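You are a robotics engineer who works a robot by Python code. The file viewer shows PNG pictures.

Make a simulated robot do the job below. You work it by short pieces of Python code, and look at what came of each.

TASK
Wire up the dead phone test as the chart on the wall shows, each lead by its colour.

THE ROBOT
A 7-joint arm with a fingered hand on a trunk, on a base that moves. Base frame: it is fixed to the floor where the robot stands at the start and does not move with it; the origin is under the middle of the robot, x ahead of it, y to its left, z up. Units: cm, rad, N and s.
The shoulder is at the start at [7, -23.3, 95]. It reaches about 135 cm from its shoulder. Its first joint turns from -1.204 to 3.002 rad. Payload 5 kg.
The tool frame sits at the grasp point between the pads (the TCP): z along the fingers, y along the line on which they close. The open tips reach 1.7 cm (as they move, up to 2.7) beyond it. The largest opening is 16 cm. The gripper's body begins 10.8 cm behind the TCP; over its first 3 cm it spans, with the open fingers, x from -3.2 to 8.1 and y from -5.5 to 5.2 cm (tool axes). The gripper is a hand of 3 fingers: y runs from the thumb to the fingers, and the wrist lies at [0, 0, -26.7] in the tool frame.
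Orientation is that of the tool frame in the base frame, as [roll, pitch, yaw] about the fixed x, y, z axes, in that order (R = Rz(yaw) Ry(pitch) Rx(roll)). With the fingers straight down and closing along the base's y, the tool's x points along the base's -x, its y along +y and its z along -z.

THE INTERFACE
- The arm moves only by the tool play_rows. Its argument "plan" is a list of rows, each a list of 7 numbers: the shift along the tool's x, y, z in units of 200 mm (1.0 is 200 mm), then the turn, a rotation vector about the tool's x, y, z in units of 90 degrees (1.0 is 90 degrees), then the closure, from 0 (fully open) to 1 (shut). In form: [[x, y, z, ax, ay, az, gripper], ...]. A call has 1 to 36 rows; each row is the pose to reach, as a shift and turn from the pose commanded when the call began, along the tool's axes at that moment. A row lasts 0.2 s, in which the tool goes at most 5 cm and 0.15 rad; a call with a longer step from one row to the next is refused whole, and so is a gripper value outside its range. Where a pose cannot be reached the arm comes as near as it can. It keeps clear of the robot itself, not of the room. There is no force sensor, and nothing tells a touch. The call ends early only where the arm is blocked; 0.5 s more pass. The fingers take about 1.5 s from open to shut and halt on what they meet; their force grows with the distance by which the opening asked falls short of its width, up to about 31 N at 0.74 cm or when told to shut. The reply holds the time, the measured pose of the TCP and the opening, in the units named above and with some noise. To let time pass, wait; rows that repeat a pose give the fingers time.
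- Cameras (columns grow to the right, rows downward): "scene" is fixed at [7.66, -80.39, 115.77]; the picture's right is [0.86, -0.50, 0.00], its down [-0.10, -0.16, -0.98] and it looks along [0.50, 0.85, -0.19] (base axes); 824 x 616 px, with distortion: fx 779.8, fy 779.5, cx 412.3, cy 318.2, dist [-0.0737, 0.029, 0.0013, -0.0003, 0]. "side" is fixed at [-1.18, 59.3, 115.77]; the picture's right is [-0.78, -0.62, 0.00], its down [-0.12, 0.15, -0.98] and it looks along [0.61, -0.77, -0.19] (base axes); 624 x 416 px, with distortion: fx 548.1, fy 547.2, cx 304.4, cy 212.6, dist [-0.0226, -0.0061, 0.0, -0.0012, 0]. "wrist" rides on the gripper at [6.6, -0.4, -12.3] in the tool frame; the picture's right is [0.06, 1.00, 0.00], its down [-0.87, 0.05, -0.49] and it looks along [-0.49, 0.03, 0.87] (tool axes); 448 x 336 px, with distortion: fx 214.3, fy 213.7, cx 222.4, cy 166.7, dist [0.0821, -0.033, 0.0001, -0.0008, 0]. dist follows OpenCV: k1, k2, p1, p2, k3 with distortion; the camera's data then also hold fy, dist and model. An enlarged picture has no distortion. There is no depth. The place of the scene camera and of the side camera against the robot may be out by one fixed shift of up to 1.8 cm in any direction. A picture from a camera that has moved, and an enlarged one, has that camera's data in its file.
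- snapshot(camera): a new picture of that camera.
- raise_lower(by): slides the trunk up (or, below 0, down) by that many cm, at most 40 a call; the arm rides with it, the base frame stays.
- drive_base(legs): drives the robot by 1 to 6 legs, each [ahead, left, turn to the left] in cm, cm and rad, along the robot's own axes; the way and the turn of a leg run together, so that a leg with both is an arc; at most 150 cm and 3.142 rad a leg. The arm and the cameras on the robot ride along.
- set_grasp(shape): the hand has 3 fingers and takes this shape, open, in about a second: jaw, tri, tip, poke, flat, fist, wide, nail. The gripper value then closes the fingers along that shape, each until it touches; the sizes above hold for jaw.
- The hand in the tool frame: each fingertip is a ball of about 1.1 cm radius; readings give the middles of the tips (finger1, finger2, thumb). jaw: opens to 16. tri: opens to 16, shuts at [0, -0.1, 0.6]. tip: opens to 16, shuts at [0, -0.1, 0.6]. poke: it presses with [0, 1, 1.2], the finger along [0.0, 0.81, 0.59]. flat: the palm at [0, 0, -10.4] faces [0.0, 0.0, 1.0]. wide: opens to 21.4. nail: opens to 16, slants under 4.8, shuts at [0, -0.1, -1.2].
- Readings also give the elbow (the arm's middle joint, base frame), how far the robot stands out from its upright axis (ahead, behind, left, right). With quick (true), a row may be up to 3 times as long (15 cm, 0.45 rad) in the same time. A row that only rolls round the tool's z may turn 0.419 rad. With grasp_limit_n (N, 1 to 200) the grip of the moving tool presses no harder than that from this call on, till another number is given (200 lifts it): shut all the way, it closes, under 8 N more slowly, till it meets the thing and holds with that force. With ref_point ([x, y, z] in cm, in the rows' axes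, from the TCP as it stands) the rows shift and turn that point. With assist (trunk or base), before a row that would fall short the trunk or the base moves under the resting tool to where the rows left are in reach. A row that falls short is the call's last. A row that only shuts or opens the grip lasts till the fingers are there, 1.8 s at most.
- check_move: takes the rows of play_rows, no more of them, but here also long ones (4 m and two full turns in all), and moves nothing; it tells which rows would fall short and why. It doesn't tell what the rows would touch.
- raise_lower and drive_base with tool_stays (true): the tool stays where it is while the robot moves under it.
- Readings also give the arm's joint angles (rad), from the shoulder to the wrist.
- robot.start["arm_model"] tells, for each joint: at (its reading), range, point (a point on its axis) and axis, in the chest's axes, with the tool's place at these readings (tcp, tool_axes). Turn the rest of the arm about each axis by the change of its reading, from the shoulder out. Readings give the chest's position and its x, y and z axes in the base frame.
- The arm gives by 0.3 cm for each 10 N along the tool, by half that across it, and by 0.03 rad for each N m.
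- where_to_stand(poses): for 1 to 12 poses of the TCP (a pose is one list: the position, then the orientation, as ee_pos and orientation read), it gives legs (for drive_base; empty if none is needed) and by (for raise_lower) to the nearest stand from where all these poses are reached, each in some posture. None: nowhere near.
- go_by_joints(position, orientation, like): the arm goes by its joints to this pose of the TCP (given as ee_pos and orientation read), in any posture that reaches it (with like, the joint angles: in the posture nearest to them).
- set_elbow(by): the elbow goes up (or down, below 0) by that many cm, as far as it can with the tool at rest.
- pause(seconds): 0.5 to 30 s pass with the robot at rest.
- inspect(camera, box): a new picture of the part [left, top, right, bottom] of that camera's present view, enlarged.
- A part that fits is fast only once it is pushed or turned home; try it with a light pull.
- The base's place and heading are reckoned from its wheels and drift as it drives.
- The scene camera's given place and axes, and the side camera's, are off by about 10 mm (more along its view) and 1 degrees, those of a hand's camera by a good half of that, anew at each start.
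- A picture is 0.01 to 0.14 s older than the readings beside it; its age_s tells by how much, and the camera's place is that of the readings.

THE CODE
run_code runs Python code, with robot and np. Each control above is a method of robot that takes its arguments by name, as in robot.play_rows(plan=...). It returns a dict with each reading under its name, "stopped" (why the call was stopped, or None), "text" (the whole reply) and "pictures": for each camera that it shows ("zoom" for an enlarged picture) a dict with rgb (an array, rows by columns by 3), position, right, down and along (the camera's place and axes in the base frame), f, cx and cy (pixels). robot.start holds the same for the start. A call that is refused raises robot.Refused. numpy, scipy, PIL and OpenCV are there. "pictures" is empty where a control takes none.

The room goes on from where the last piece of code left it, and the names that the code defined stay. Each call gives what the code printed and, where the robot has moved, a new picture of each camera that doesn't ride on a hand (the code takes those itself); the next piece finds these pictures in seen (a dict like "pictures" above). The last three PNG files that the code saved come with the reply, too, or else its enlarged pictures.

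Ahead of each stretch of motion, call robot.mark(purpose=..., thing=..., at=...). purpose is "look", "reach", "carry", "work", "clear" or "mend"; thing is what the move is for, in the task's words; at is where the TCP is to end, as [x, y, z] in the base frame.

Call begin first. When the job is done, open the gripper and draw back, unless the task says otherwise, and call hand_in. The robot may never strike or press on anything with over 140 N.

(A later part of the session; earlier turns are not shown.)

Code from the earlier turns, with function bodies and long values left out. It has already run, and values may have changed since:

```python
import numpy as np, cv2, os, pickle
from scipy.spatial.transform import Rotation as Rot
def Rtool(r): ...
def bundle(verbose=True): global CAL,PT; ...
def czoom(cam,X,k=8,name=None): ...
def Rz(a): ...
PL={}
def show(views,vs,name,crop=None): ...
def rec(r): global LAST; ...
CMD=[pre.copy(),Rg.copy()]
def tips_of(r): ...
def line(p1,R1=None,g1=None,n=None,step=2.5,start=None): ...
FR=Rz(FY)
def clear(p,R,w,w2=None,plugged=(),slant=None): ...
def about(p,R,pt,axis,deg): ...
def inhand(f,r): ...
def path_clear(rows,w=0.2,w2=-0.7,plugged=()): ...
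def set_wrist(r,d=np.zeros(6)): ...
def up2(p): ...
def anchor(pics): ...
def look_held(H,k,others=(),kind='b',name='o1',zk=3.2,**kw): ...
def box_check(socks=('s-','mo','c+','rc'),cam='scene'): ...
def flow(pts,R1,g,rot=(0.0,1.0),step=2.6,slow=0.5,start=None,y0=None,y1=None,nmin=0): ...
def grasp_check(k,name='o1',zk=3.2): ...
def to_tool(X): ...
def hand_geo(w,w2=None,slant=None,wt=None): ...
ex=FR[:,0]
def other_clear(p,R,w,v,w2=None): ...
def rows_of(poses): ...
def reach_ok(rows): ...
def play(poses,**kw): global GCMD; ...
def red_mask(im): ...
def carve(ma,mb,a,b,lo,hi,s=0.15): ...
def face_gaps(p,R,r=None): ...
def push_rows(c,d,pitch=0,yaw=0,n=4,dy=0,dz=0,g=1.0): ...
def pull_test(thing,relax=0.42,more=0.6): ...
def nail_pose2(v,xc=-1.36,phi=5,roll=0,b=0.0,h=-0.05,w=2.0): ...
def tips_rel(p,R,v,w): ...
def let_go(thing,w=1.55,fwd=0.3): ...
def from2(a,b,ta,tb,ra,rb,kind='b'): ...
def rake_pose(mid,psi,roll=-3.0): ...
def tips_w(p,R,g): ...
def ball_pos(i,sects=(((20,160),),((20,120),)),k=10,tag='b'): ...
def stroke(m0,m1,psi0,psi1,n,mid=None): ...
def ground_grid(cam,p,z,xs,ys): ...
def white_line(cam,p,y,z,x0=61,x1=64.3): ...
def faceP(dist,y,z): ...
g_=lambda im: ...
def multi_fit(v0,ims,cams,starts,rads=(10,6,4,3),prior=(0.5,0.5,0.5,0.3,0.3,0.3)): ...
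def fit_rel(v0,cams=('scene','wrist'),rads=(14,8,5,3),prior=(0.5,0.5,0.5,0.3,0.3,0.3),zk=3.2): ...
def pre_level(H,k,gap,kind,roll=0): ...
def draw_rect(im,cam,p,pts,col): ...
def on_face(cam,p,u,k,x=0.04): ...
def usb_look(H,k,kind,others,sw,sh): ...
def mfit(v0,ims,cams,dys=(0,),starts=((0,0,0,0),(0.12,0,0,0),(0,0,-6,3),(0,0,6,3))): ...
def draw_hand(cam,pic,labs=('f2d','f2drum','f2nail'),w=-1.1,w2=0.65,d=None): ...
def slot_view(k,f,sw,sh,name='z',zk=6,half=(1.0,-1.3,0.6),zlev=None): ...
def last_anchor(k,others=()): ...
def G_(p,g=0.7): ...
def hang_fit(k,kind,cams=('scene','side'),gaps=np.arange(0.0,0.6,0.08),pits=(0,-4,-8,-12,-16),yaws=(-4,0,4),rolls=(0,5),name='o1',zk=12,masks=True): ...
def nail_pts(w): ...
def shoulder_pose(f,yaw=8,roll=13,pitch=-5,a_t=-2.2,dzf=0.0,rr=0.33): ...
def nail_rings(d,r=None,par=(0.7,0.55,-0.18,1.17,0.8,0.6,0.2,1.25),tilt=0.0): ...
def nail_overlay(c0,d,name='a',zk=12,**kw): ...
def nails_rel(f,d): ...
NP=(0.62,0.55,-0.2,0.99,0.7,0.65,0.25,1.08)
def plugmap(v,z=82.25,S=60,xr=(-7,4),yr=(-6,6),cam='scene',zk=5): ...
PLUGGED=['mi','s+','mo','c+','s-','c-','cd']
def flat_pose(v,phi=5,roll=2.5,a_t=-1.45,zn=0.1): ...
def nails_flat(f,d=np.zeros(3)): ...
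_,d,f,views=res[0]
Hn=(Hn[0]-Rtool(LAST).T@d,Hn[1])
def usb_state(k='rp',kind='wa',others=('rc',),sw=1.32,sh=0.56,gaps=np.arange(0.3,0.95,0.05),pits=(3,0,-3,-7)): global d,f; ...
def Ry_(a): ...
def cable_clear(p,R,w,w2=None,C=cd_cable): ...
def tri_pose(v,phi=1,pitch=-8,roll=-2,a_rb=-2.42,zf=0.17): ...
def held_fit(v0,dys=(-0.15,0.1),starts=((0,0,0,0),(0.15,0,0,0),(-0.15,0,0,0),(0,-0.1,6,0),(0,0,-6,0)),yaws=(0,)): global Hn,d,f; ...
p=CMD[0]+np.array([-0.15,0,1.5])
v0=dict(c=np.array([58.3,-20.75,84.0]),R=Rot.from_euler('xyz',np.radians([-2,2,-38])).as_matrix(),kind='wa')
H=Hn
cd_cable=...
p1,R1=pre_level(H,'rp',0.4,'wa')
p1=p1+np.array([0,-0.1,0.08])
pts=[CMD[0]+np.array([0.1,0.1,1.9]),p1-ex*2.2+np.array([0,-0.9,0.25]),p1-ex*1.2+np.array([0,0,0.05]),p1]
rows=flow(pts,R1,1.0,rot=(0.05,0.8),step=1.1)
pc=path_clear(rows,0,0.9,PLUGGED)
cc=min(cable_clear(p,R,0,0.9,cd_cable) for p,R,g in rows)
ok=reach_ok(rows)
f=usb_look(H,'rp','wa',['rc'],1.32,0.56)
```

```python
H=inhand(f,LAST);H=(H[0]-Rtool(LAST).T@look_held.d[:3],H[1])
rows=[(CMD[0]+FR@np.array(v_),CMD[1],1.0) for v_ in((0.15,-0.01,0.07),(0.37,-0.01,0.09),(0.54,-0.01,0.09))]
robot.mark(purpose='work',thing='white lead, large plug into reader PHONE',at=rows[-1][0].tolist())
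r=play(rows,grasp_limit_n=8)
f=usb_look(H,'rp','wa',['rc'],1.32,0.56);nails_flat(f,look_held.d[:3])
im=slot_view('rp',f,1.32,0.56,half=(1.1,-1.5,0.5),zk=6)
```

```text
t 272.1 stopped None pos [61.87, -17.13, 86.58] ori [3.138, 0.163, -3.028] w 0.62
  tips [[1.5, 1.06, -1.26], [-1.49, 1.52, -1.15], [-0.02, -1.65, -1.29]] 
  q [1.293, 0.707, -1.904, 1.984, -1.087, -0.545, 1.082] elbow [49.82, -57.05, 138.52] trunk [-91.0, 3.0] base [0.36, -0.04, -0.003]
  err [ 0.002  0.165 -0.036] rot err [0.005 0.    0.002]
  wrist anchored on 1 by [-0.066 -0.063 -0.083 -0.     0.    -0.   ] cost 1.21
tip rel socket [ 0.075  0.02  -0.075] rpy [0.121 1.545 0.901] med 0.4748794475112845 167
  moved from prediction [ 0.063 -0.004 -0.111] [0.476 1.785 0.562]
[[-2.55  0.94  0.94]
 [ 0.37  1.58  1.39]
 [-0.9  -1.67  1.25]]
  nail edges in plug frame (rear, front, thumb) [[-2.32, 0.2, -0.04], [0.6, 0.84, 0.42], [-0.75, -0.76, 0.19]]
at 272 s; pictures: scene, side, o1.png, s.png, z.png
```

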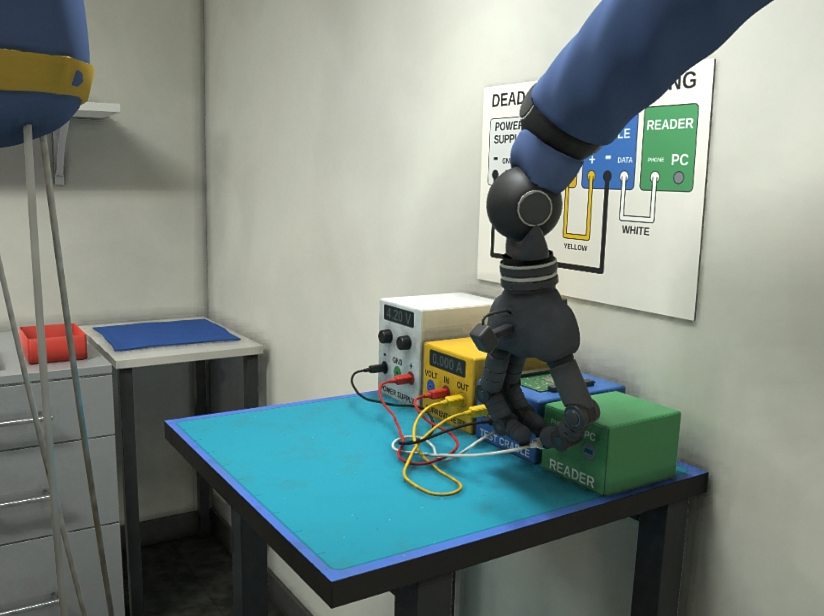

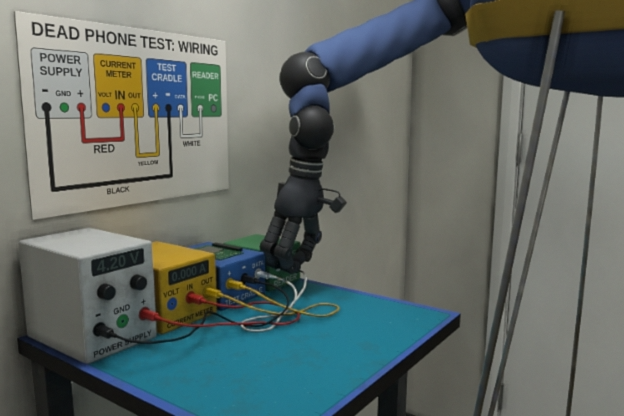

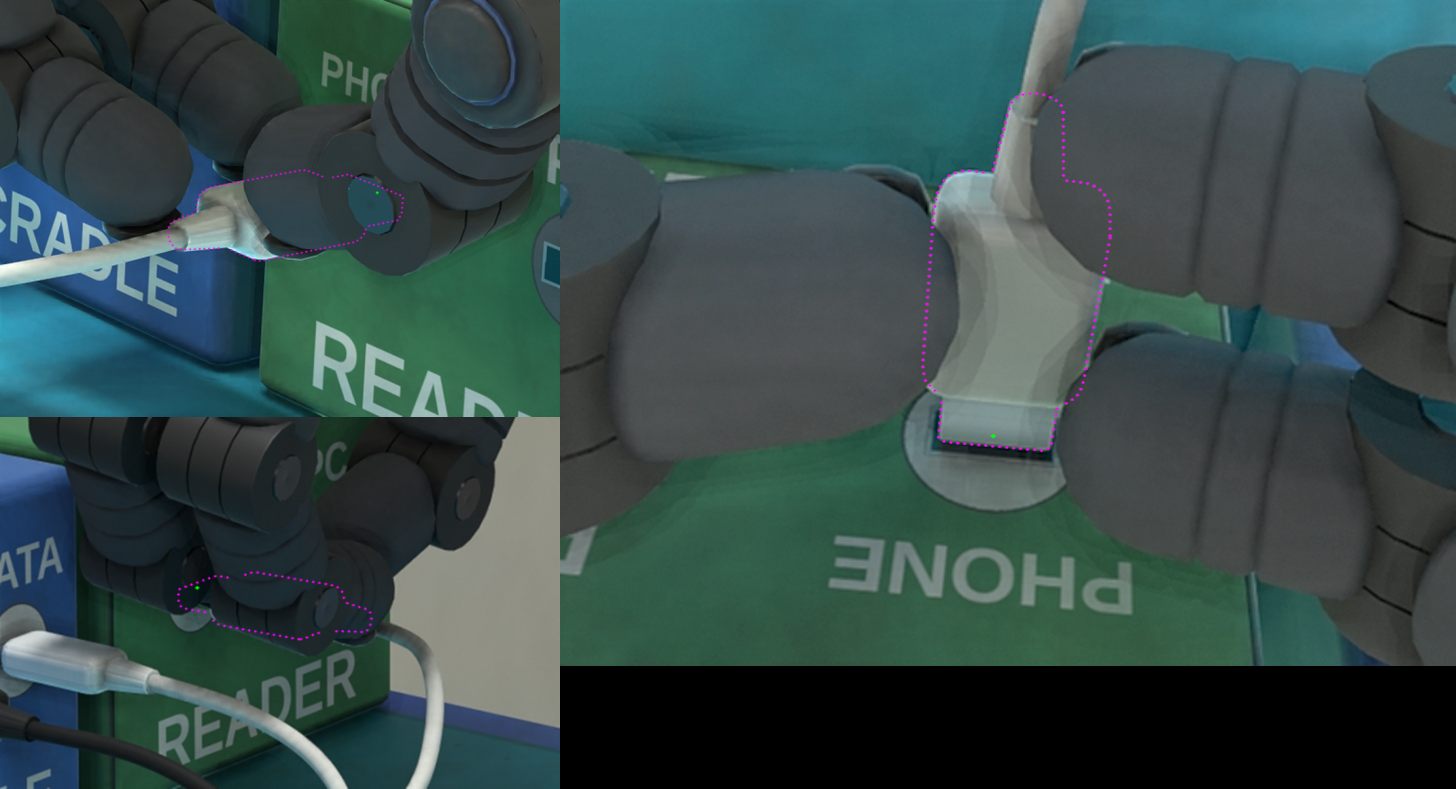

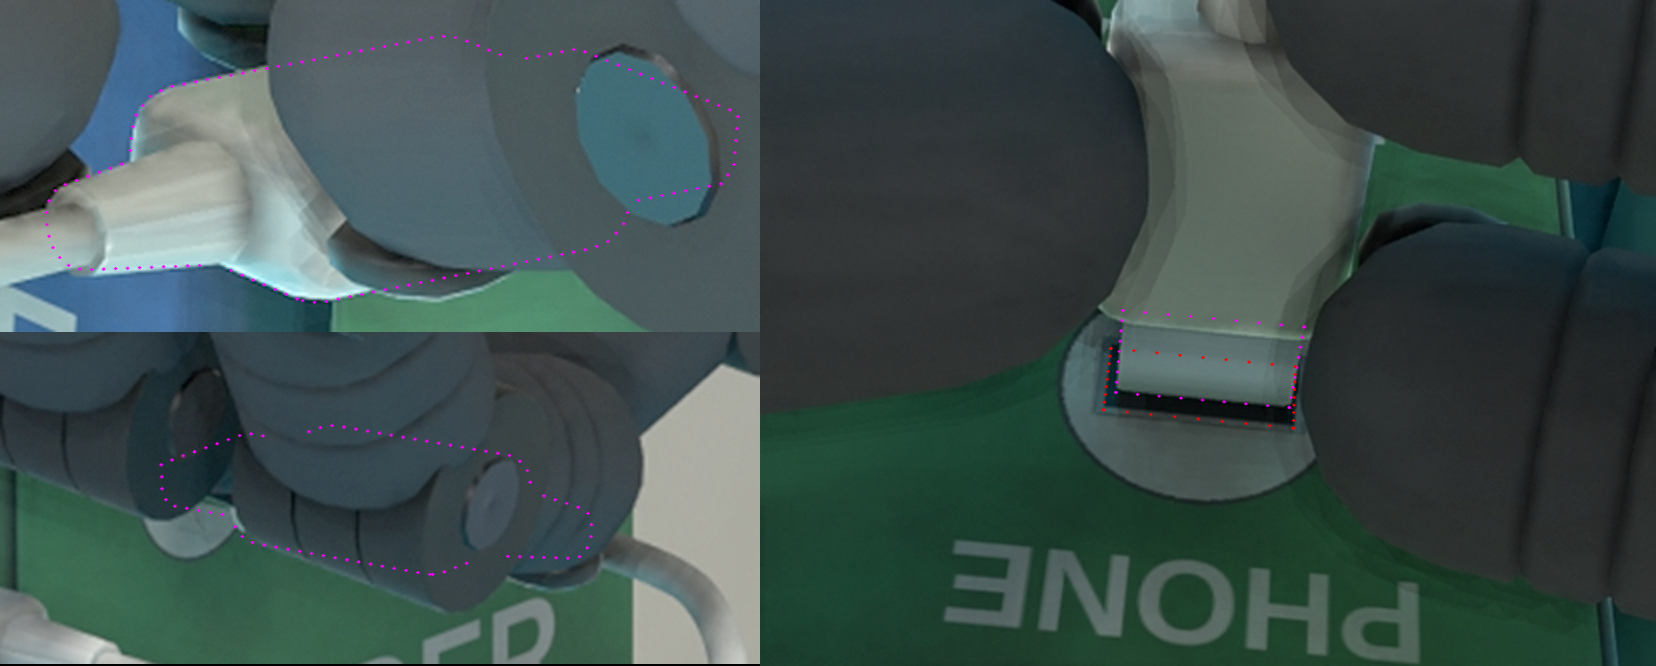

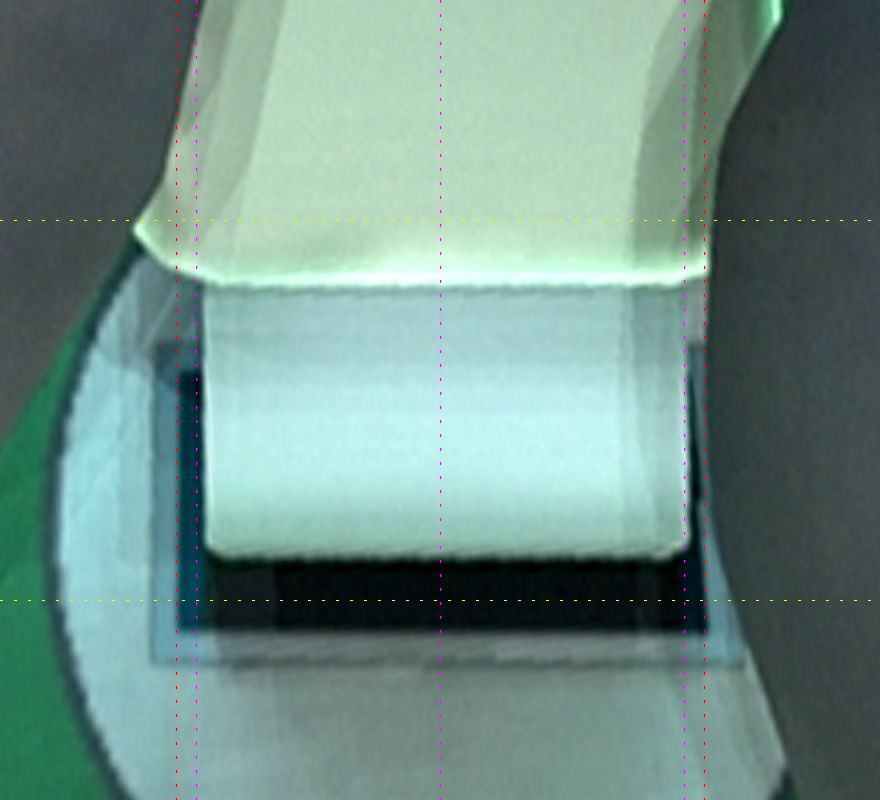

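```python
print(clear(np.array(LAST['ee_pos'])+look_held.d[:3],Rtool(LAST),0,0.85,PLUGGED))
rows=[(CMD[0]+FR@np.array([x,-0.02*x,0.0]),CMD[1],1.0) for x in (0.18,0.4,0.62,0.8)]
robot.mark(purpose='work',thing='white lead, large plug into reader PHONE',at=rows[-1][0].tolist())
r=play(rows,grasp_limit_n=8)
usb_state(gaps=np.arange(0.2,0.9,0.05))
```

```text
{'cradle': (0.82, 'f2drum'), 'reader': (0.78, 'f2d'), 'plug cd': (0.83, 'f2m')}
t 273.2 stopped None pos [62.62, -17.02, 86.64] ori [3.136, 0.161, -3.026] w 0.57
  tips [[1.49, 0.96, -1.36], [-1.49, 1.52, -1.15], [-0.02, -1.65, -1.29]] 
  q [1.312, 0.7, -1.916, 1.976, -1.08, -0.525, 1.079] elbow [50.46, -56.89, 139.13] trunk [-91.0, 3.0] base [0.36, -0.04, -0.003]
  err [-0.048  0.261  0.024] rot err [0.007 0.003 0.004]
  wrist anchored on 0 by [0. 0. 0. 0. 0. 0.] cost 0.0
  best starts [(9.79, 0.35, -3.0, -3.0, 0.0), (9.71, 0.4, -3.0, -3.0, 0.0), (9.58, 0.35, -3.0, -3.0, 3.0), (9.2, 0.4, -3.0, -3.0, 3.0)]
  gap 0.41 axis meets face at [ 0.   -0.09  0.08] centre [-1.697  0.047 -0.035] rpy [ 1.317 -3.887 -4.571] 0.54
  nail edges in plug frame (rear, front, thumb) [[-1.96, -0.02, 0.43], [0.9, 1.01, 0.51], [-0.31, -0.72, 0.39]] balls [[-2.17, 0.69, 1.42], [0.69, 1.72, 1.5], [-0.26, -1.65, 1.45]]
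{'cradle': (-0.01, 'f2drum'), 'reader': (-0.04, 'f2d'), 'plug cd': (0.81, 'f2drum')}
at 273 s; pictures: scene, side, o1.png, o1w.png, z.png
```

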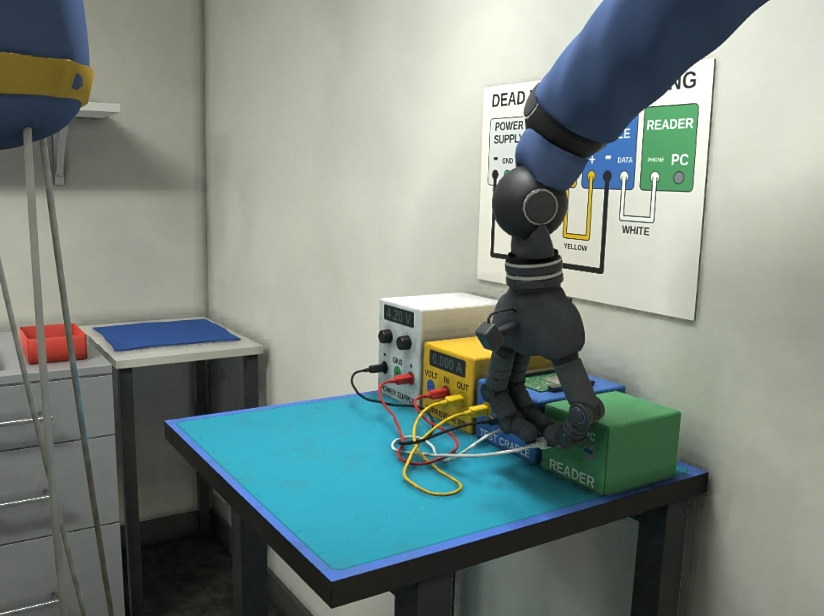

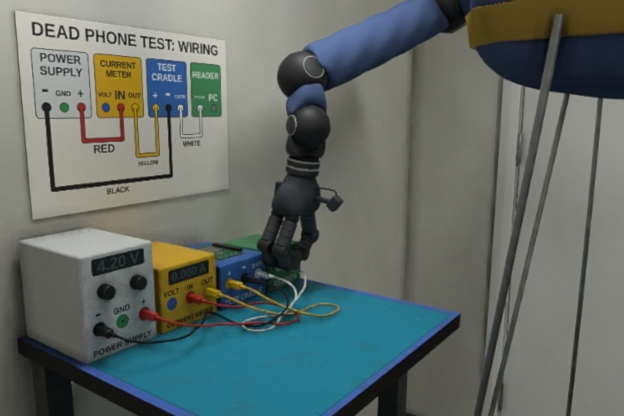

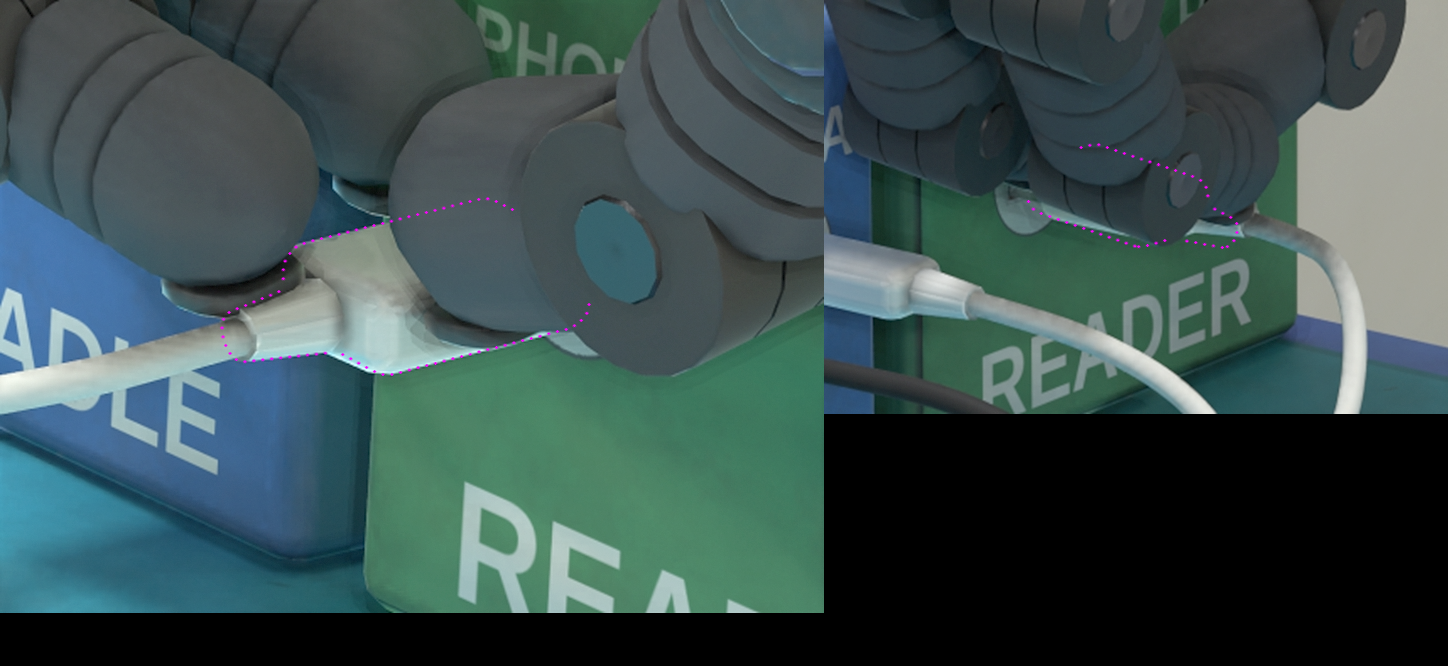

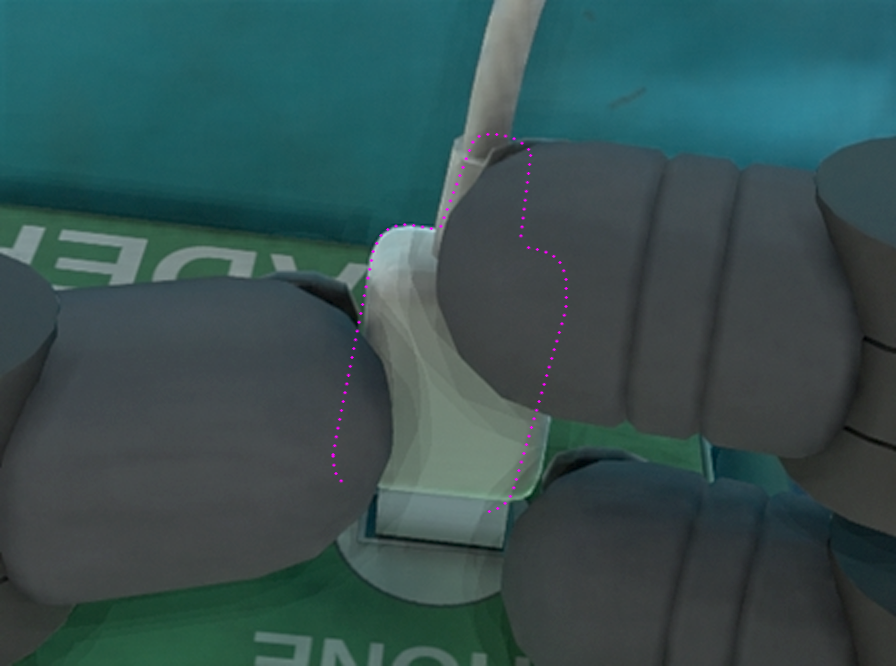

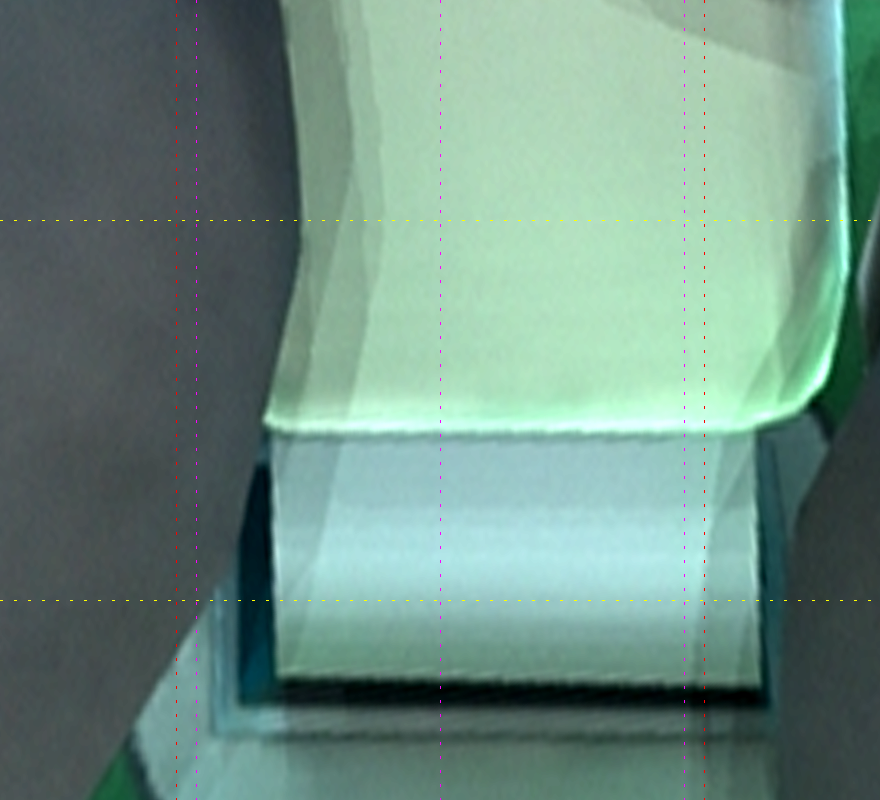

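```python
d=np.array([-0.09,-0.16,-0.09]);set_wrist(LAST,np.r_[d,0,0,0])
f=hang_fit('rp','wa',cams=('scene','side','wrist'),gaps=np.arange(0.55,0.9,0.04),pits=(1,-1,-3,-5),yaws=(-2,0,2),rolls=(0,))
nails_rel(f,d);print(clear(np.array(LAST['ee_pos'])+d,Rtool(LAST),-0.3,0.85,PLUGGED))
nail_overlay(PT['rp']-ex*2.6,d,zk=18,par=NP)
```

```text
best starts [(11.4, 0.63, -1.0, 0.0, 0.0), (11.34, 0.67, -1.0, 0.0, 0.0), (11.05, 0.59, -1.0, 0.0, 0.0), (10.46, 0.55, -1.0, 0.0, 0.0)]
  gap 0.65 axis meets face at [0.   0.05 0.01] centre [-1.951 -0.006 -0.017] rpy [ 0.923 -0.663  1.651] 0.39
  nail edges in plug frame (rear, front, thumb) [[-1.81, 0.09, 0.21], [1.13, 0.8, 0.45], [-0.25, -0.79, 0.27]] balls [[-2.0, 0.83, 1.19], [0.95, 1.53, 1.43], [-0.37, -1.71, 1.33]]
{'cradle': (0.1, 'f2drum'), 'reader': (0.05, 'f2d'), 'plug cd': (0.89, 'f2m')}
at 273 s; pictures: o1w.png, a.png, aw.png
```

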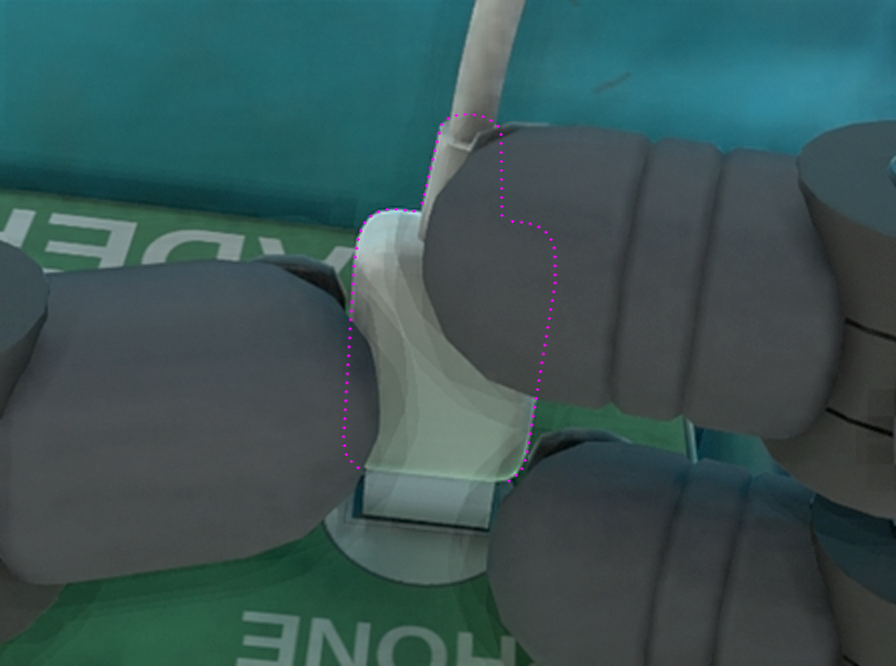

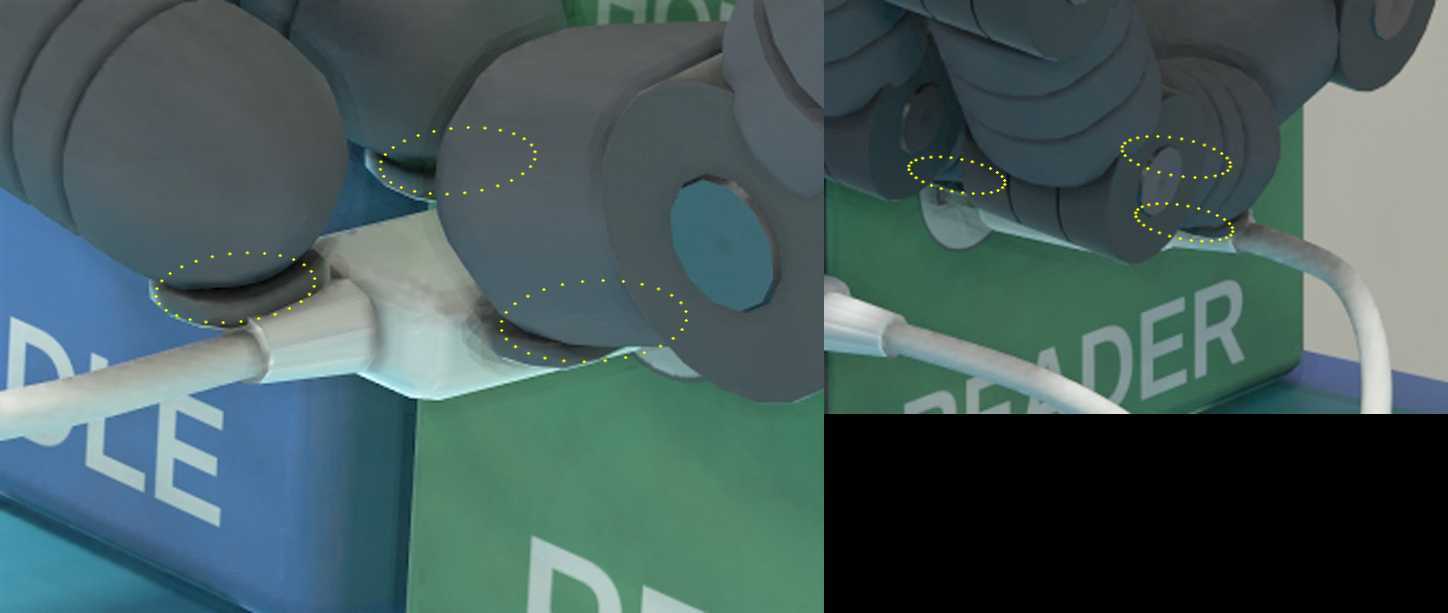

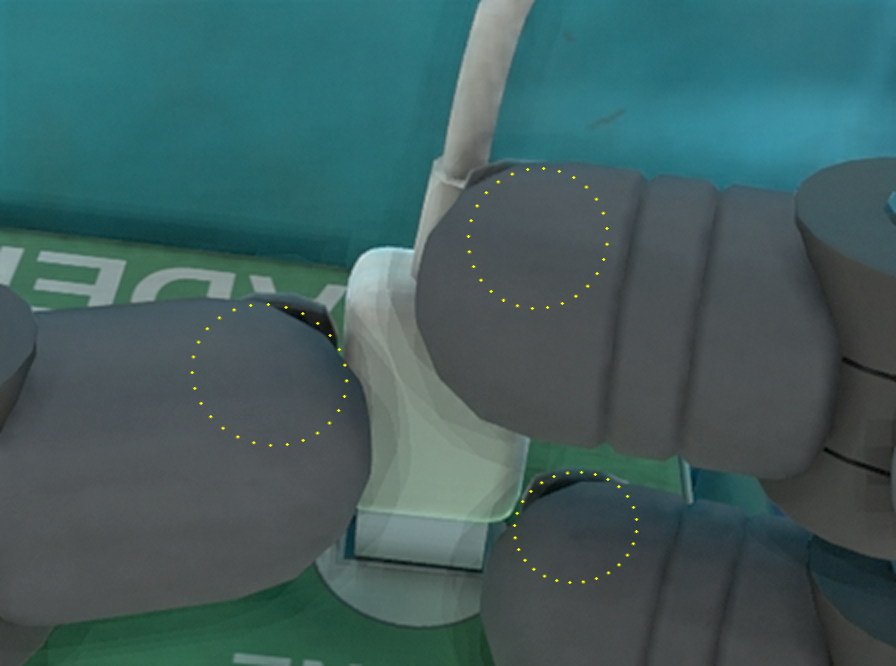

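```python
Pv=f['c']+f['R']@np.array([-1.3,0.4,0.3]);rows=[]
for s in (0.2,0.42,0.64,0.84,1.0):
    p,R=about(CMD[0],CMD[1],Pv,FR[:,1],-12*s);rows.append((p+FR@np.array([0.45*s**1.3,-0.03*s,-0.1*s]),R,1.0))
off=np.array(LAST['ee_pos'])+d-CMD[0]
for p,R,g in rows: print(clear(p+off,R,-0.3,0.85,PLUGGED),cable_clear(p+off,R,-0.3,0.85,cd_cable))
print(reach_ok(rows))
robot.mark(purpose='work',thing='white lead, large plug into reader PHONE',at=rows[-1][0].tolist())
r=play(rows,grasp_limit_n=4)
def state2(gaps=np.arange(0.0,0.8,0.05),dd=None):
    global d,f
    set_wrist(LAST)
    wz=up2(czoom('wrist',PT['rp']-ex*0.5,3.0));pics=[(wz,['rp']),(up2(czoom('wrist',PT['rc'],3.2)),['rc'])]
    d=anchor(pics)[:3]
    if np.abs(d).max()==0: d=0.7*(CMD[0]+np.array([-0.25,0.1,-0.05])-np.array(LAST['ee_pos']));print('  guessed d',d);set_wrist(LAST,np.r_[d,0,0,0])
    f=hang_fit('rp','wa',cams=('scene','side','wrist'),gaps=gaps,pits=(2,-1,-4,-7),yaws=(-4,0,3),rolls=(0,))
    nails_rel(f,d);ft=np.array(LAST['fingertips']);print(clear(np.array(LAST['ee_pos'])+d,Rtool(LAST),2*(ft[0,1]-1.1),2*(ft[1,1]-1.1),PLUGGED));slot_view('rp',f,1.32,0.56,half=(1.1,-1.5,0.5))
state2()
```

```text
{'cradle': (0.08, 'f2drum'), 'reader': (0.05, 'f2d'), 'plug cd': (0.9, 'f2drum')} (1.88, 'f1m')
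{'cradle': (0.05, 'f2drum'), 'reader': (0.02, 'f2d'), 'plug cd': (0.92, 'f2drum')} (1.85, 'f1m')
{'cradle': (0.01, 'f2drum'), 'reader': (-0.02, 'f2d'), 'plug cd': (0.93, 'f2drum')} (1.81, 'f1m')
{'cradle': (-0.03, 'f2drum'), 'reader': (-0.06, 'f2d'), 'plug cd': (0.95, 'f2drum')} (1.77, 'f1m')
{'cradle': (-0.06, 'f2drum'), 'reader': (-0.09, 'f2d'), 'plug cd': (0.96, 'f2drum')} (1.73, 'f1m')
True
t 274.6 stopped None pos [62.98, -17.01, 86.77] ori [-3.127, 0.369, -3.02] w 0.09
  tips [[1.42, 0.84, -1.31], [-1.43, 1.05, -1.26], [0.05, -1.2, -1.36]] 
  q [1.271, 0.737, -1.939, 2.056, -0.956, -0.798, 1.026] elbow [48.8, -58.68, 137.43] trunk [-91.0, 3.0] base [0.36, -0.04, -0.003]
  err [-0.148  0.284  0.007] rot err [0.003 0.003 0.006]
  wrist anchored on 0 by [0. 0. 0. 0. 0. 0.] cost 0.0
  guessed d [-0.071 -0.129 -0.04 ]
  best starts [(7.99, 0.35, -7.0, 0.0, 0.0), (7.94, 0.3, -7.0, 0.0, 0.0), (7.82, 0.15, -7.0, 0.0, 0.0), (7.81, 0.4, -7.0, 0.0, 0.0)]
  gap 0.31 axis meets face at [ 0.    0.1  -0.03] centre [-1.598  0.073 -0.218] rpy [ 0.731 -6.824  0.928] 0.61
  nail edges in plug frame (rear, front, thumb) [[-1.66, -0.1, 0.42], [1.1, 0.29, 1.08], [-0.3, -0.4, 0.73]] balls [[-1.95, 0.64, 1.38], [0.81, 1.03, 2.03], [-0.5, -1.31, 1.78]]
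{'cradle': (0.08, 'f2drum'), 'reader': (-0.05, 'f2d'), 'plug cd': (1.26, 'f2drum')}
at 275 s; pictures: scene, side, o1.png, o1w.png, z.png
```

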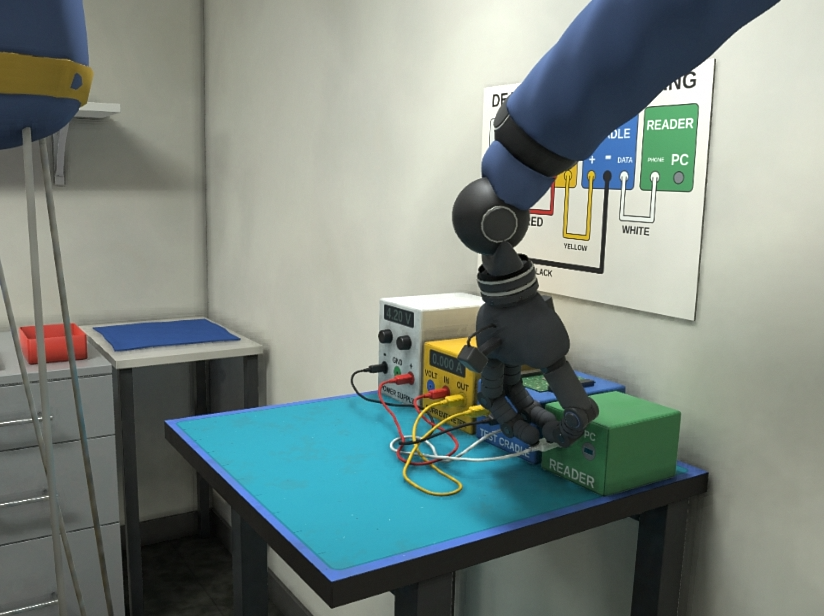

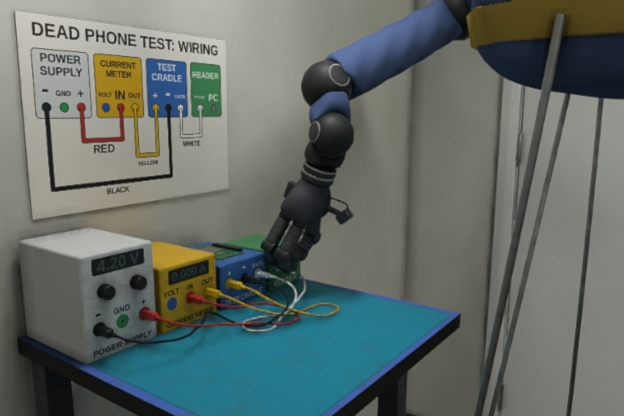

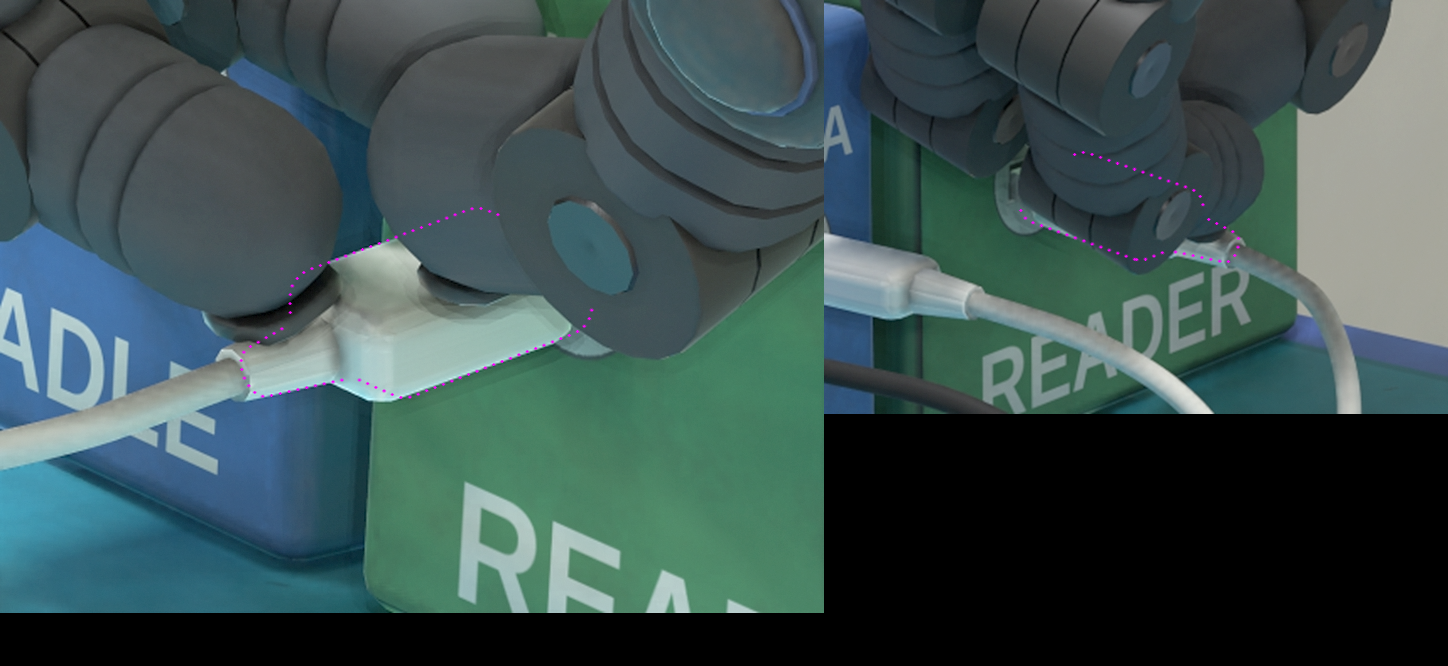

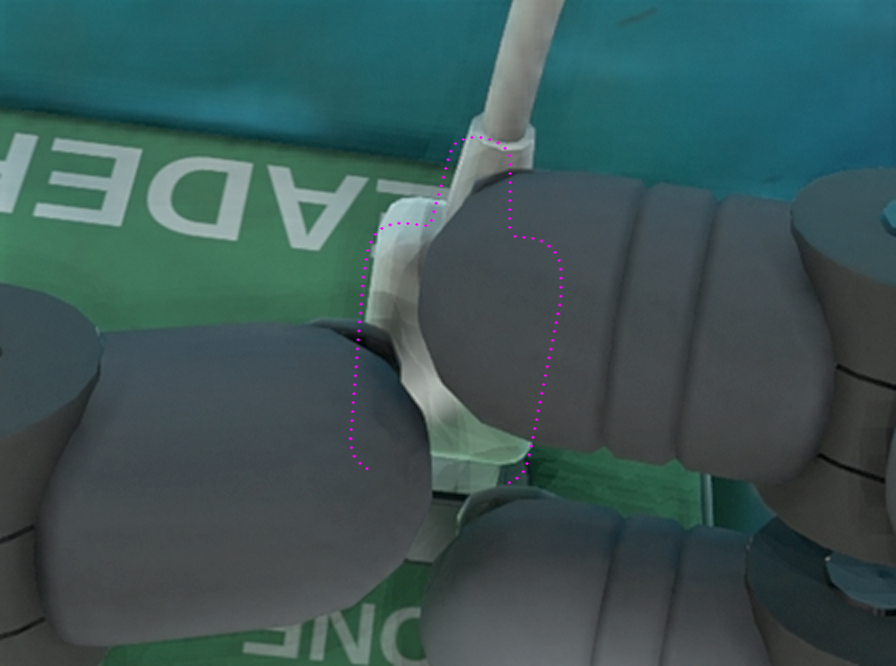

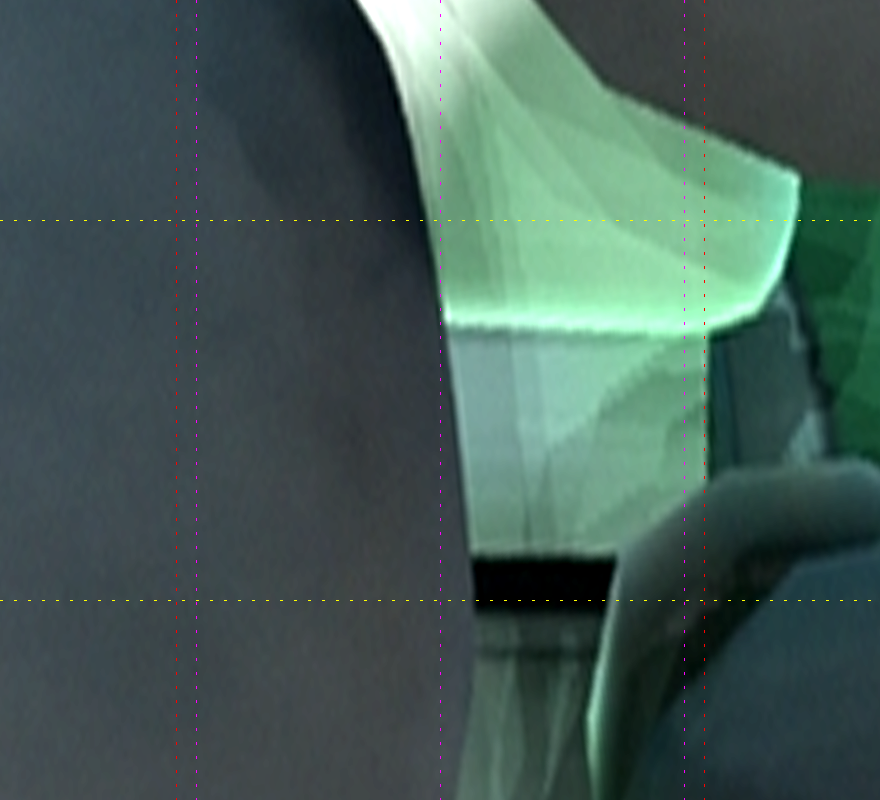

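```python
f=hang_fit('rp','wa',cams=('scene','side'),gaps=np.arange(0.45,0.8,0.04),pits=(-4,-6,-8,-10),yaws=(-4,-2,0,2),rolls=(0,),zk=16)
nails_rel(f,d)
box_check()
```

```text
best starts [(11.94, 0.49, -8.0, -2.0, 0.0), (11.7, 0.45, -8.0, -2.0, 0.0), (11.08, 0.65, -6.0, 0.0, 0.0), (11.07, 0.69, -6.0, 0.0, 0.0)]
  gap 0.54 axis meets face at [ 0.    0.03 -0.03] centre [-1.824  0.079 -0.253] rpy [ 0.503 -6.956 -1.621] 0.12
  nail edges in plug frame (rear, front, thumb) [[-1.42, -0.18, 0.43], [1.32, 0.33, 1.09], [-0.05, -0.42, 0.73]] balls [[-1.74, 0.54, 1.39], [0.99, 1.05, 2.05], [-0.21, -1.34, 1.78]]
   s- [ 0.1 -0.4]   mo [0.3 2.9]   c+ None   rc [-0.7  0.4]
at 275 s; pictures: o1.png
```

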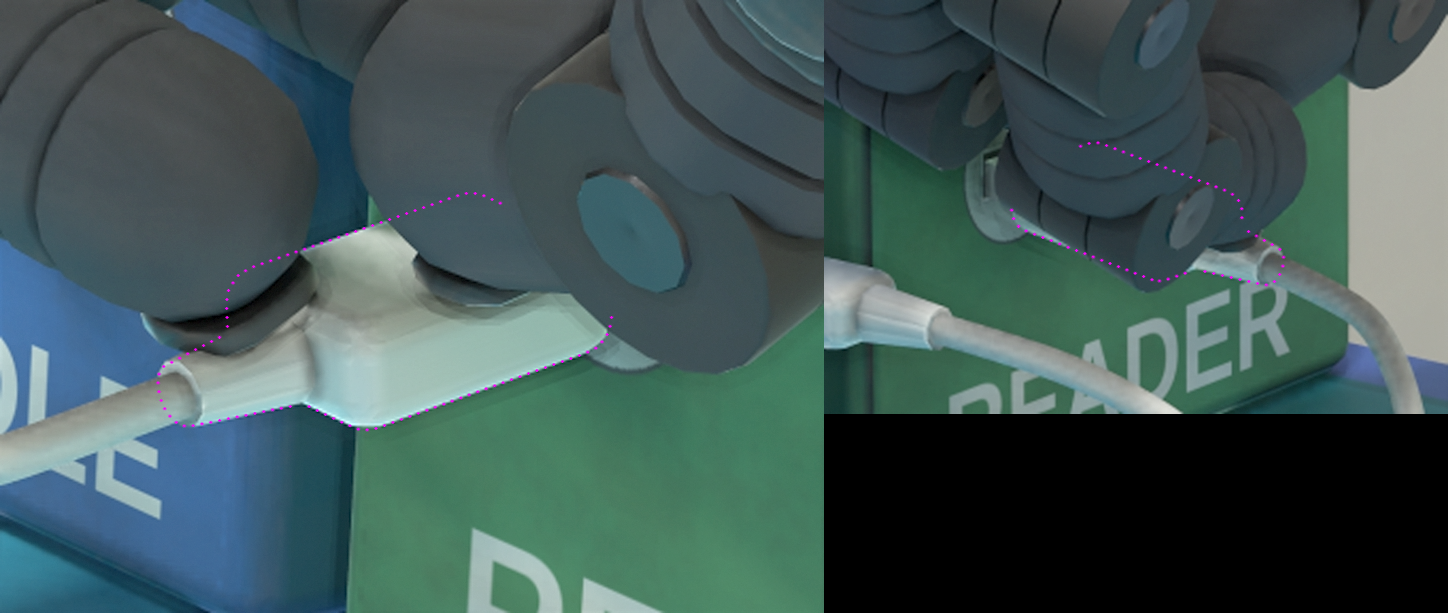

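```python
def nail_pts(w):
    return np.array([-1.5,0.35+w/2,-0.12]),np.array([0,-0.3-w/2,-0.2])
ps,Rs,wc_=shoulder_pose(f,yaw=5,roll=10,pitch=-12,a_t=-2.3,dzf=0.05,rr=0.35)
print((ps-PT['rp'])@FR,np.degrees(Rot.from_matrix(Rs).as_euler('xyz')),clear(ps,Rs,1.4,1.4,PLUGGED),cable_clear(ps,Rs,1.4,1.4,cd_cable))
G14=1-1.55/16
off=np.array([0.0,0.13,-0.1]);pa=ps+np.array([0,0,0.9])-off
up=-CMD[1][:,2]
rows=[(CMD[0]+up*0.4,CMD[1],1.0)]
rows+=line(pa,Rs,G14,n=3,start=(rows[0][0],CMD[1],G14))
for p,R,g in rows: print(other_clear(p+off,R,1.55 if g<1 else -0.4,f)['body'],clear(p+off,R,1.55,1.55,PLUGGED))
robot.mark(purpose='reach',thing='white lead, large plug',at=ps.tolist())
r=play(rows,grasp_limit_n=5)
state2(gaps=np.arange(0.4,0.9,0.05))
```

```text
w 0.38 front nail [-0.94  0.84  0.17] thumb nail [-2.3  -0.35 -0.07]
[-4.13   0.311 -0.714] [ 170.     12.   -172.89] {'plug cd': (0.97, 'f2m')} (1.43, 'f2drum')
(-0.04, 'f1nail') {'cradle': (-0.03, 'f2drum'), 'reader': (-0.06, 'f2d'), 'plug cd': (0.81, 'f1drum')}
(0.56, 'f1nail') {'cradle': (0.65, 'f2drum'), 'reader': (0.59, 'f2d'), 'plug cd': (1.09, 'f1m')}
(0.43, 'tnail') {'reader': (1.47, 'f2d'), 'plug cd': (1.46, 'f2m')}
(0.48, 'tnail') {}
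t 275.9 stopped None pos [60.75, -16.9, 86.75] ori [2.974, 0.211, -3.016] w 1.47
  tips [[1.49, 1.83, -1.2], [-1.51, 1.82, -1.11], [-0.01, -1.98, -1.28]] 
  q [1.264, 0.827, -1.904, 2.035, -0.855, -0.511, 0.871] elbow [45.2, -62.41, 138.1] trunk [-91.0, 3.0] base [0.36, -0.04, -0.003]
  err [ 0.134  0.114 -0.046] rot err [-0.007 -0.002  0.   ]
  wrist anchored on 1 by [ 0.023 -0.004  0.03  -0.    -0.    -0.   ] cost 0.12
  best starts [(8.07, 0.5, -7.0, -4.0, 0.0), (7.65, 0.55, -7.0, -4.0, 0.0), (7.6, 0.45, -7.0, -4.0, 0.0), (7.54, 0.4, -7.0, -4.0, 0.0)]
  gap 0.53 axis meets face at [ 0.    0.03 -0.03] centre [-1.813  0.097 -0.242] rpy [-0.081 -6.724 -2.072] 0.46
  nail edges in plug frame (rear, front, thumb) [[-3.73, 0.94, 1.02], [-0.75, 1.31, 1.22], [-1.95, -0.98, 0.76]] balls [[-3.9, 1.48, 2.13], [-0.93, 1.85, 2.32], [-1.9, -2.06, 1.66]]
{}
at 276 s; pictures: scene, side, o1.png, o1w.png, z.png
```

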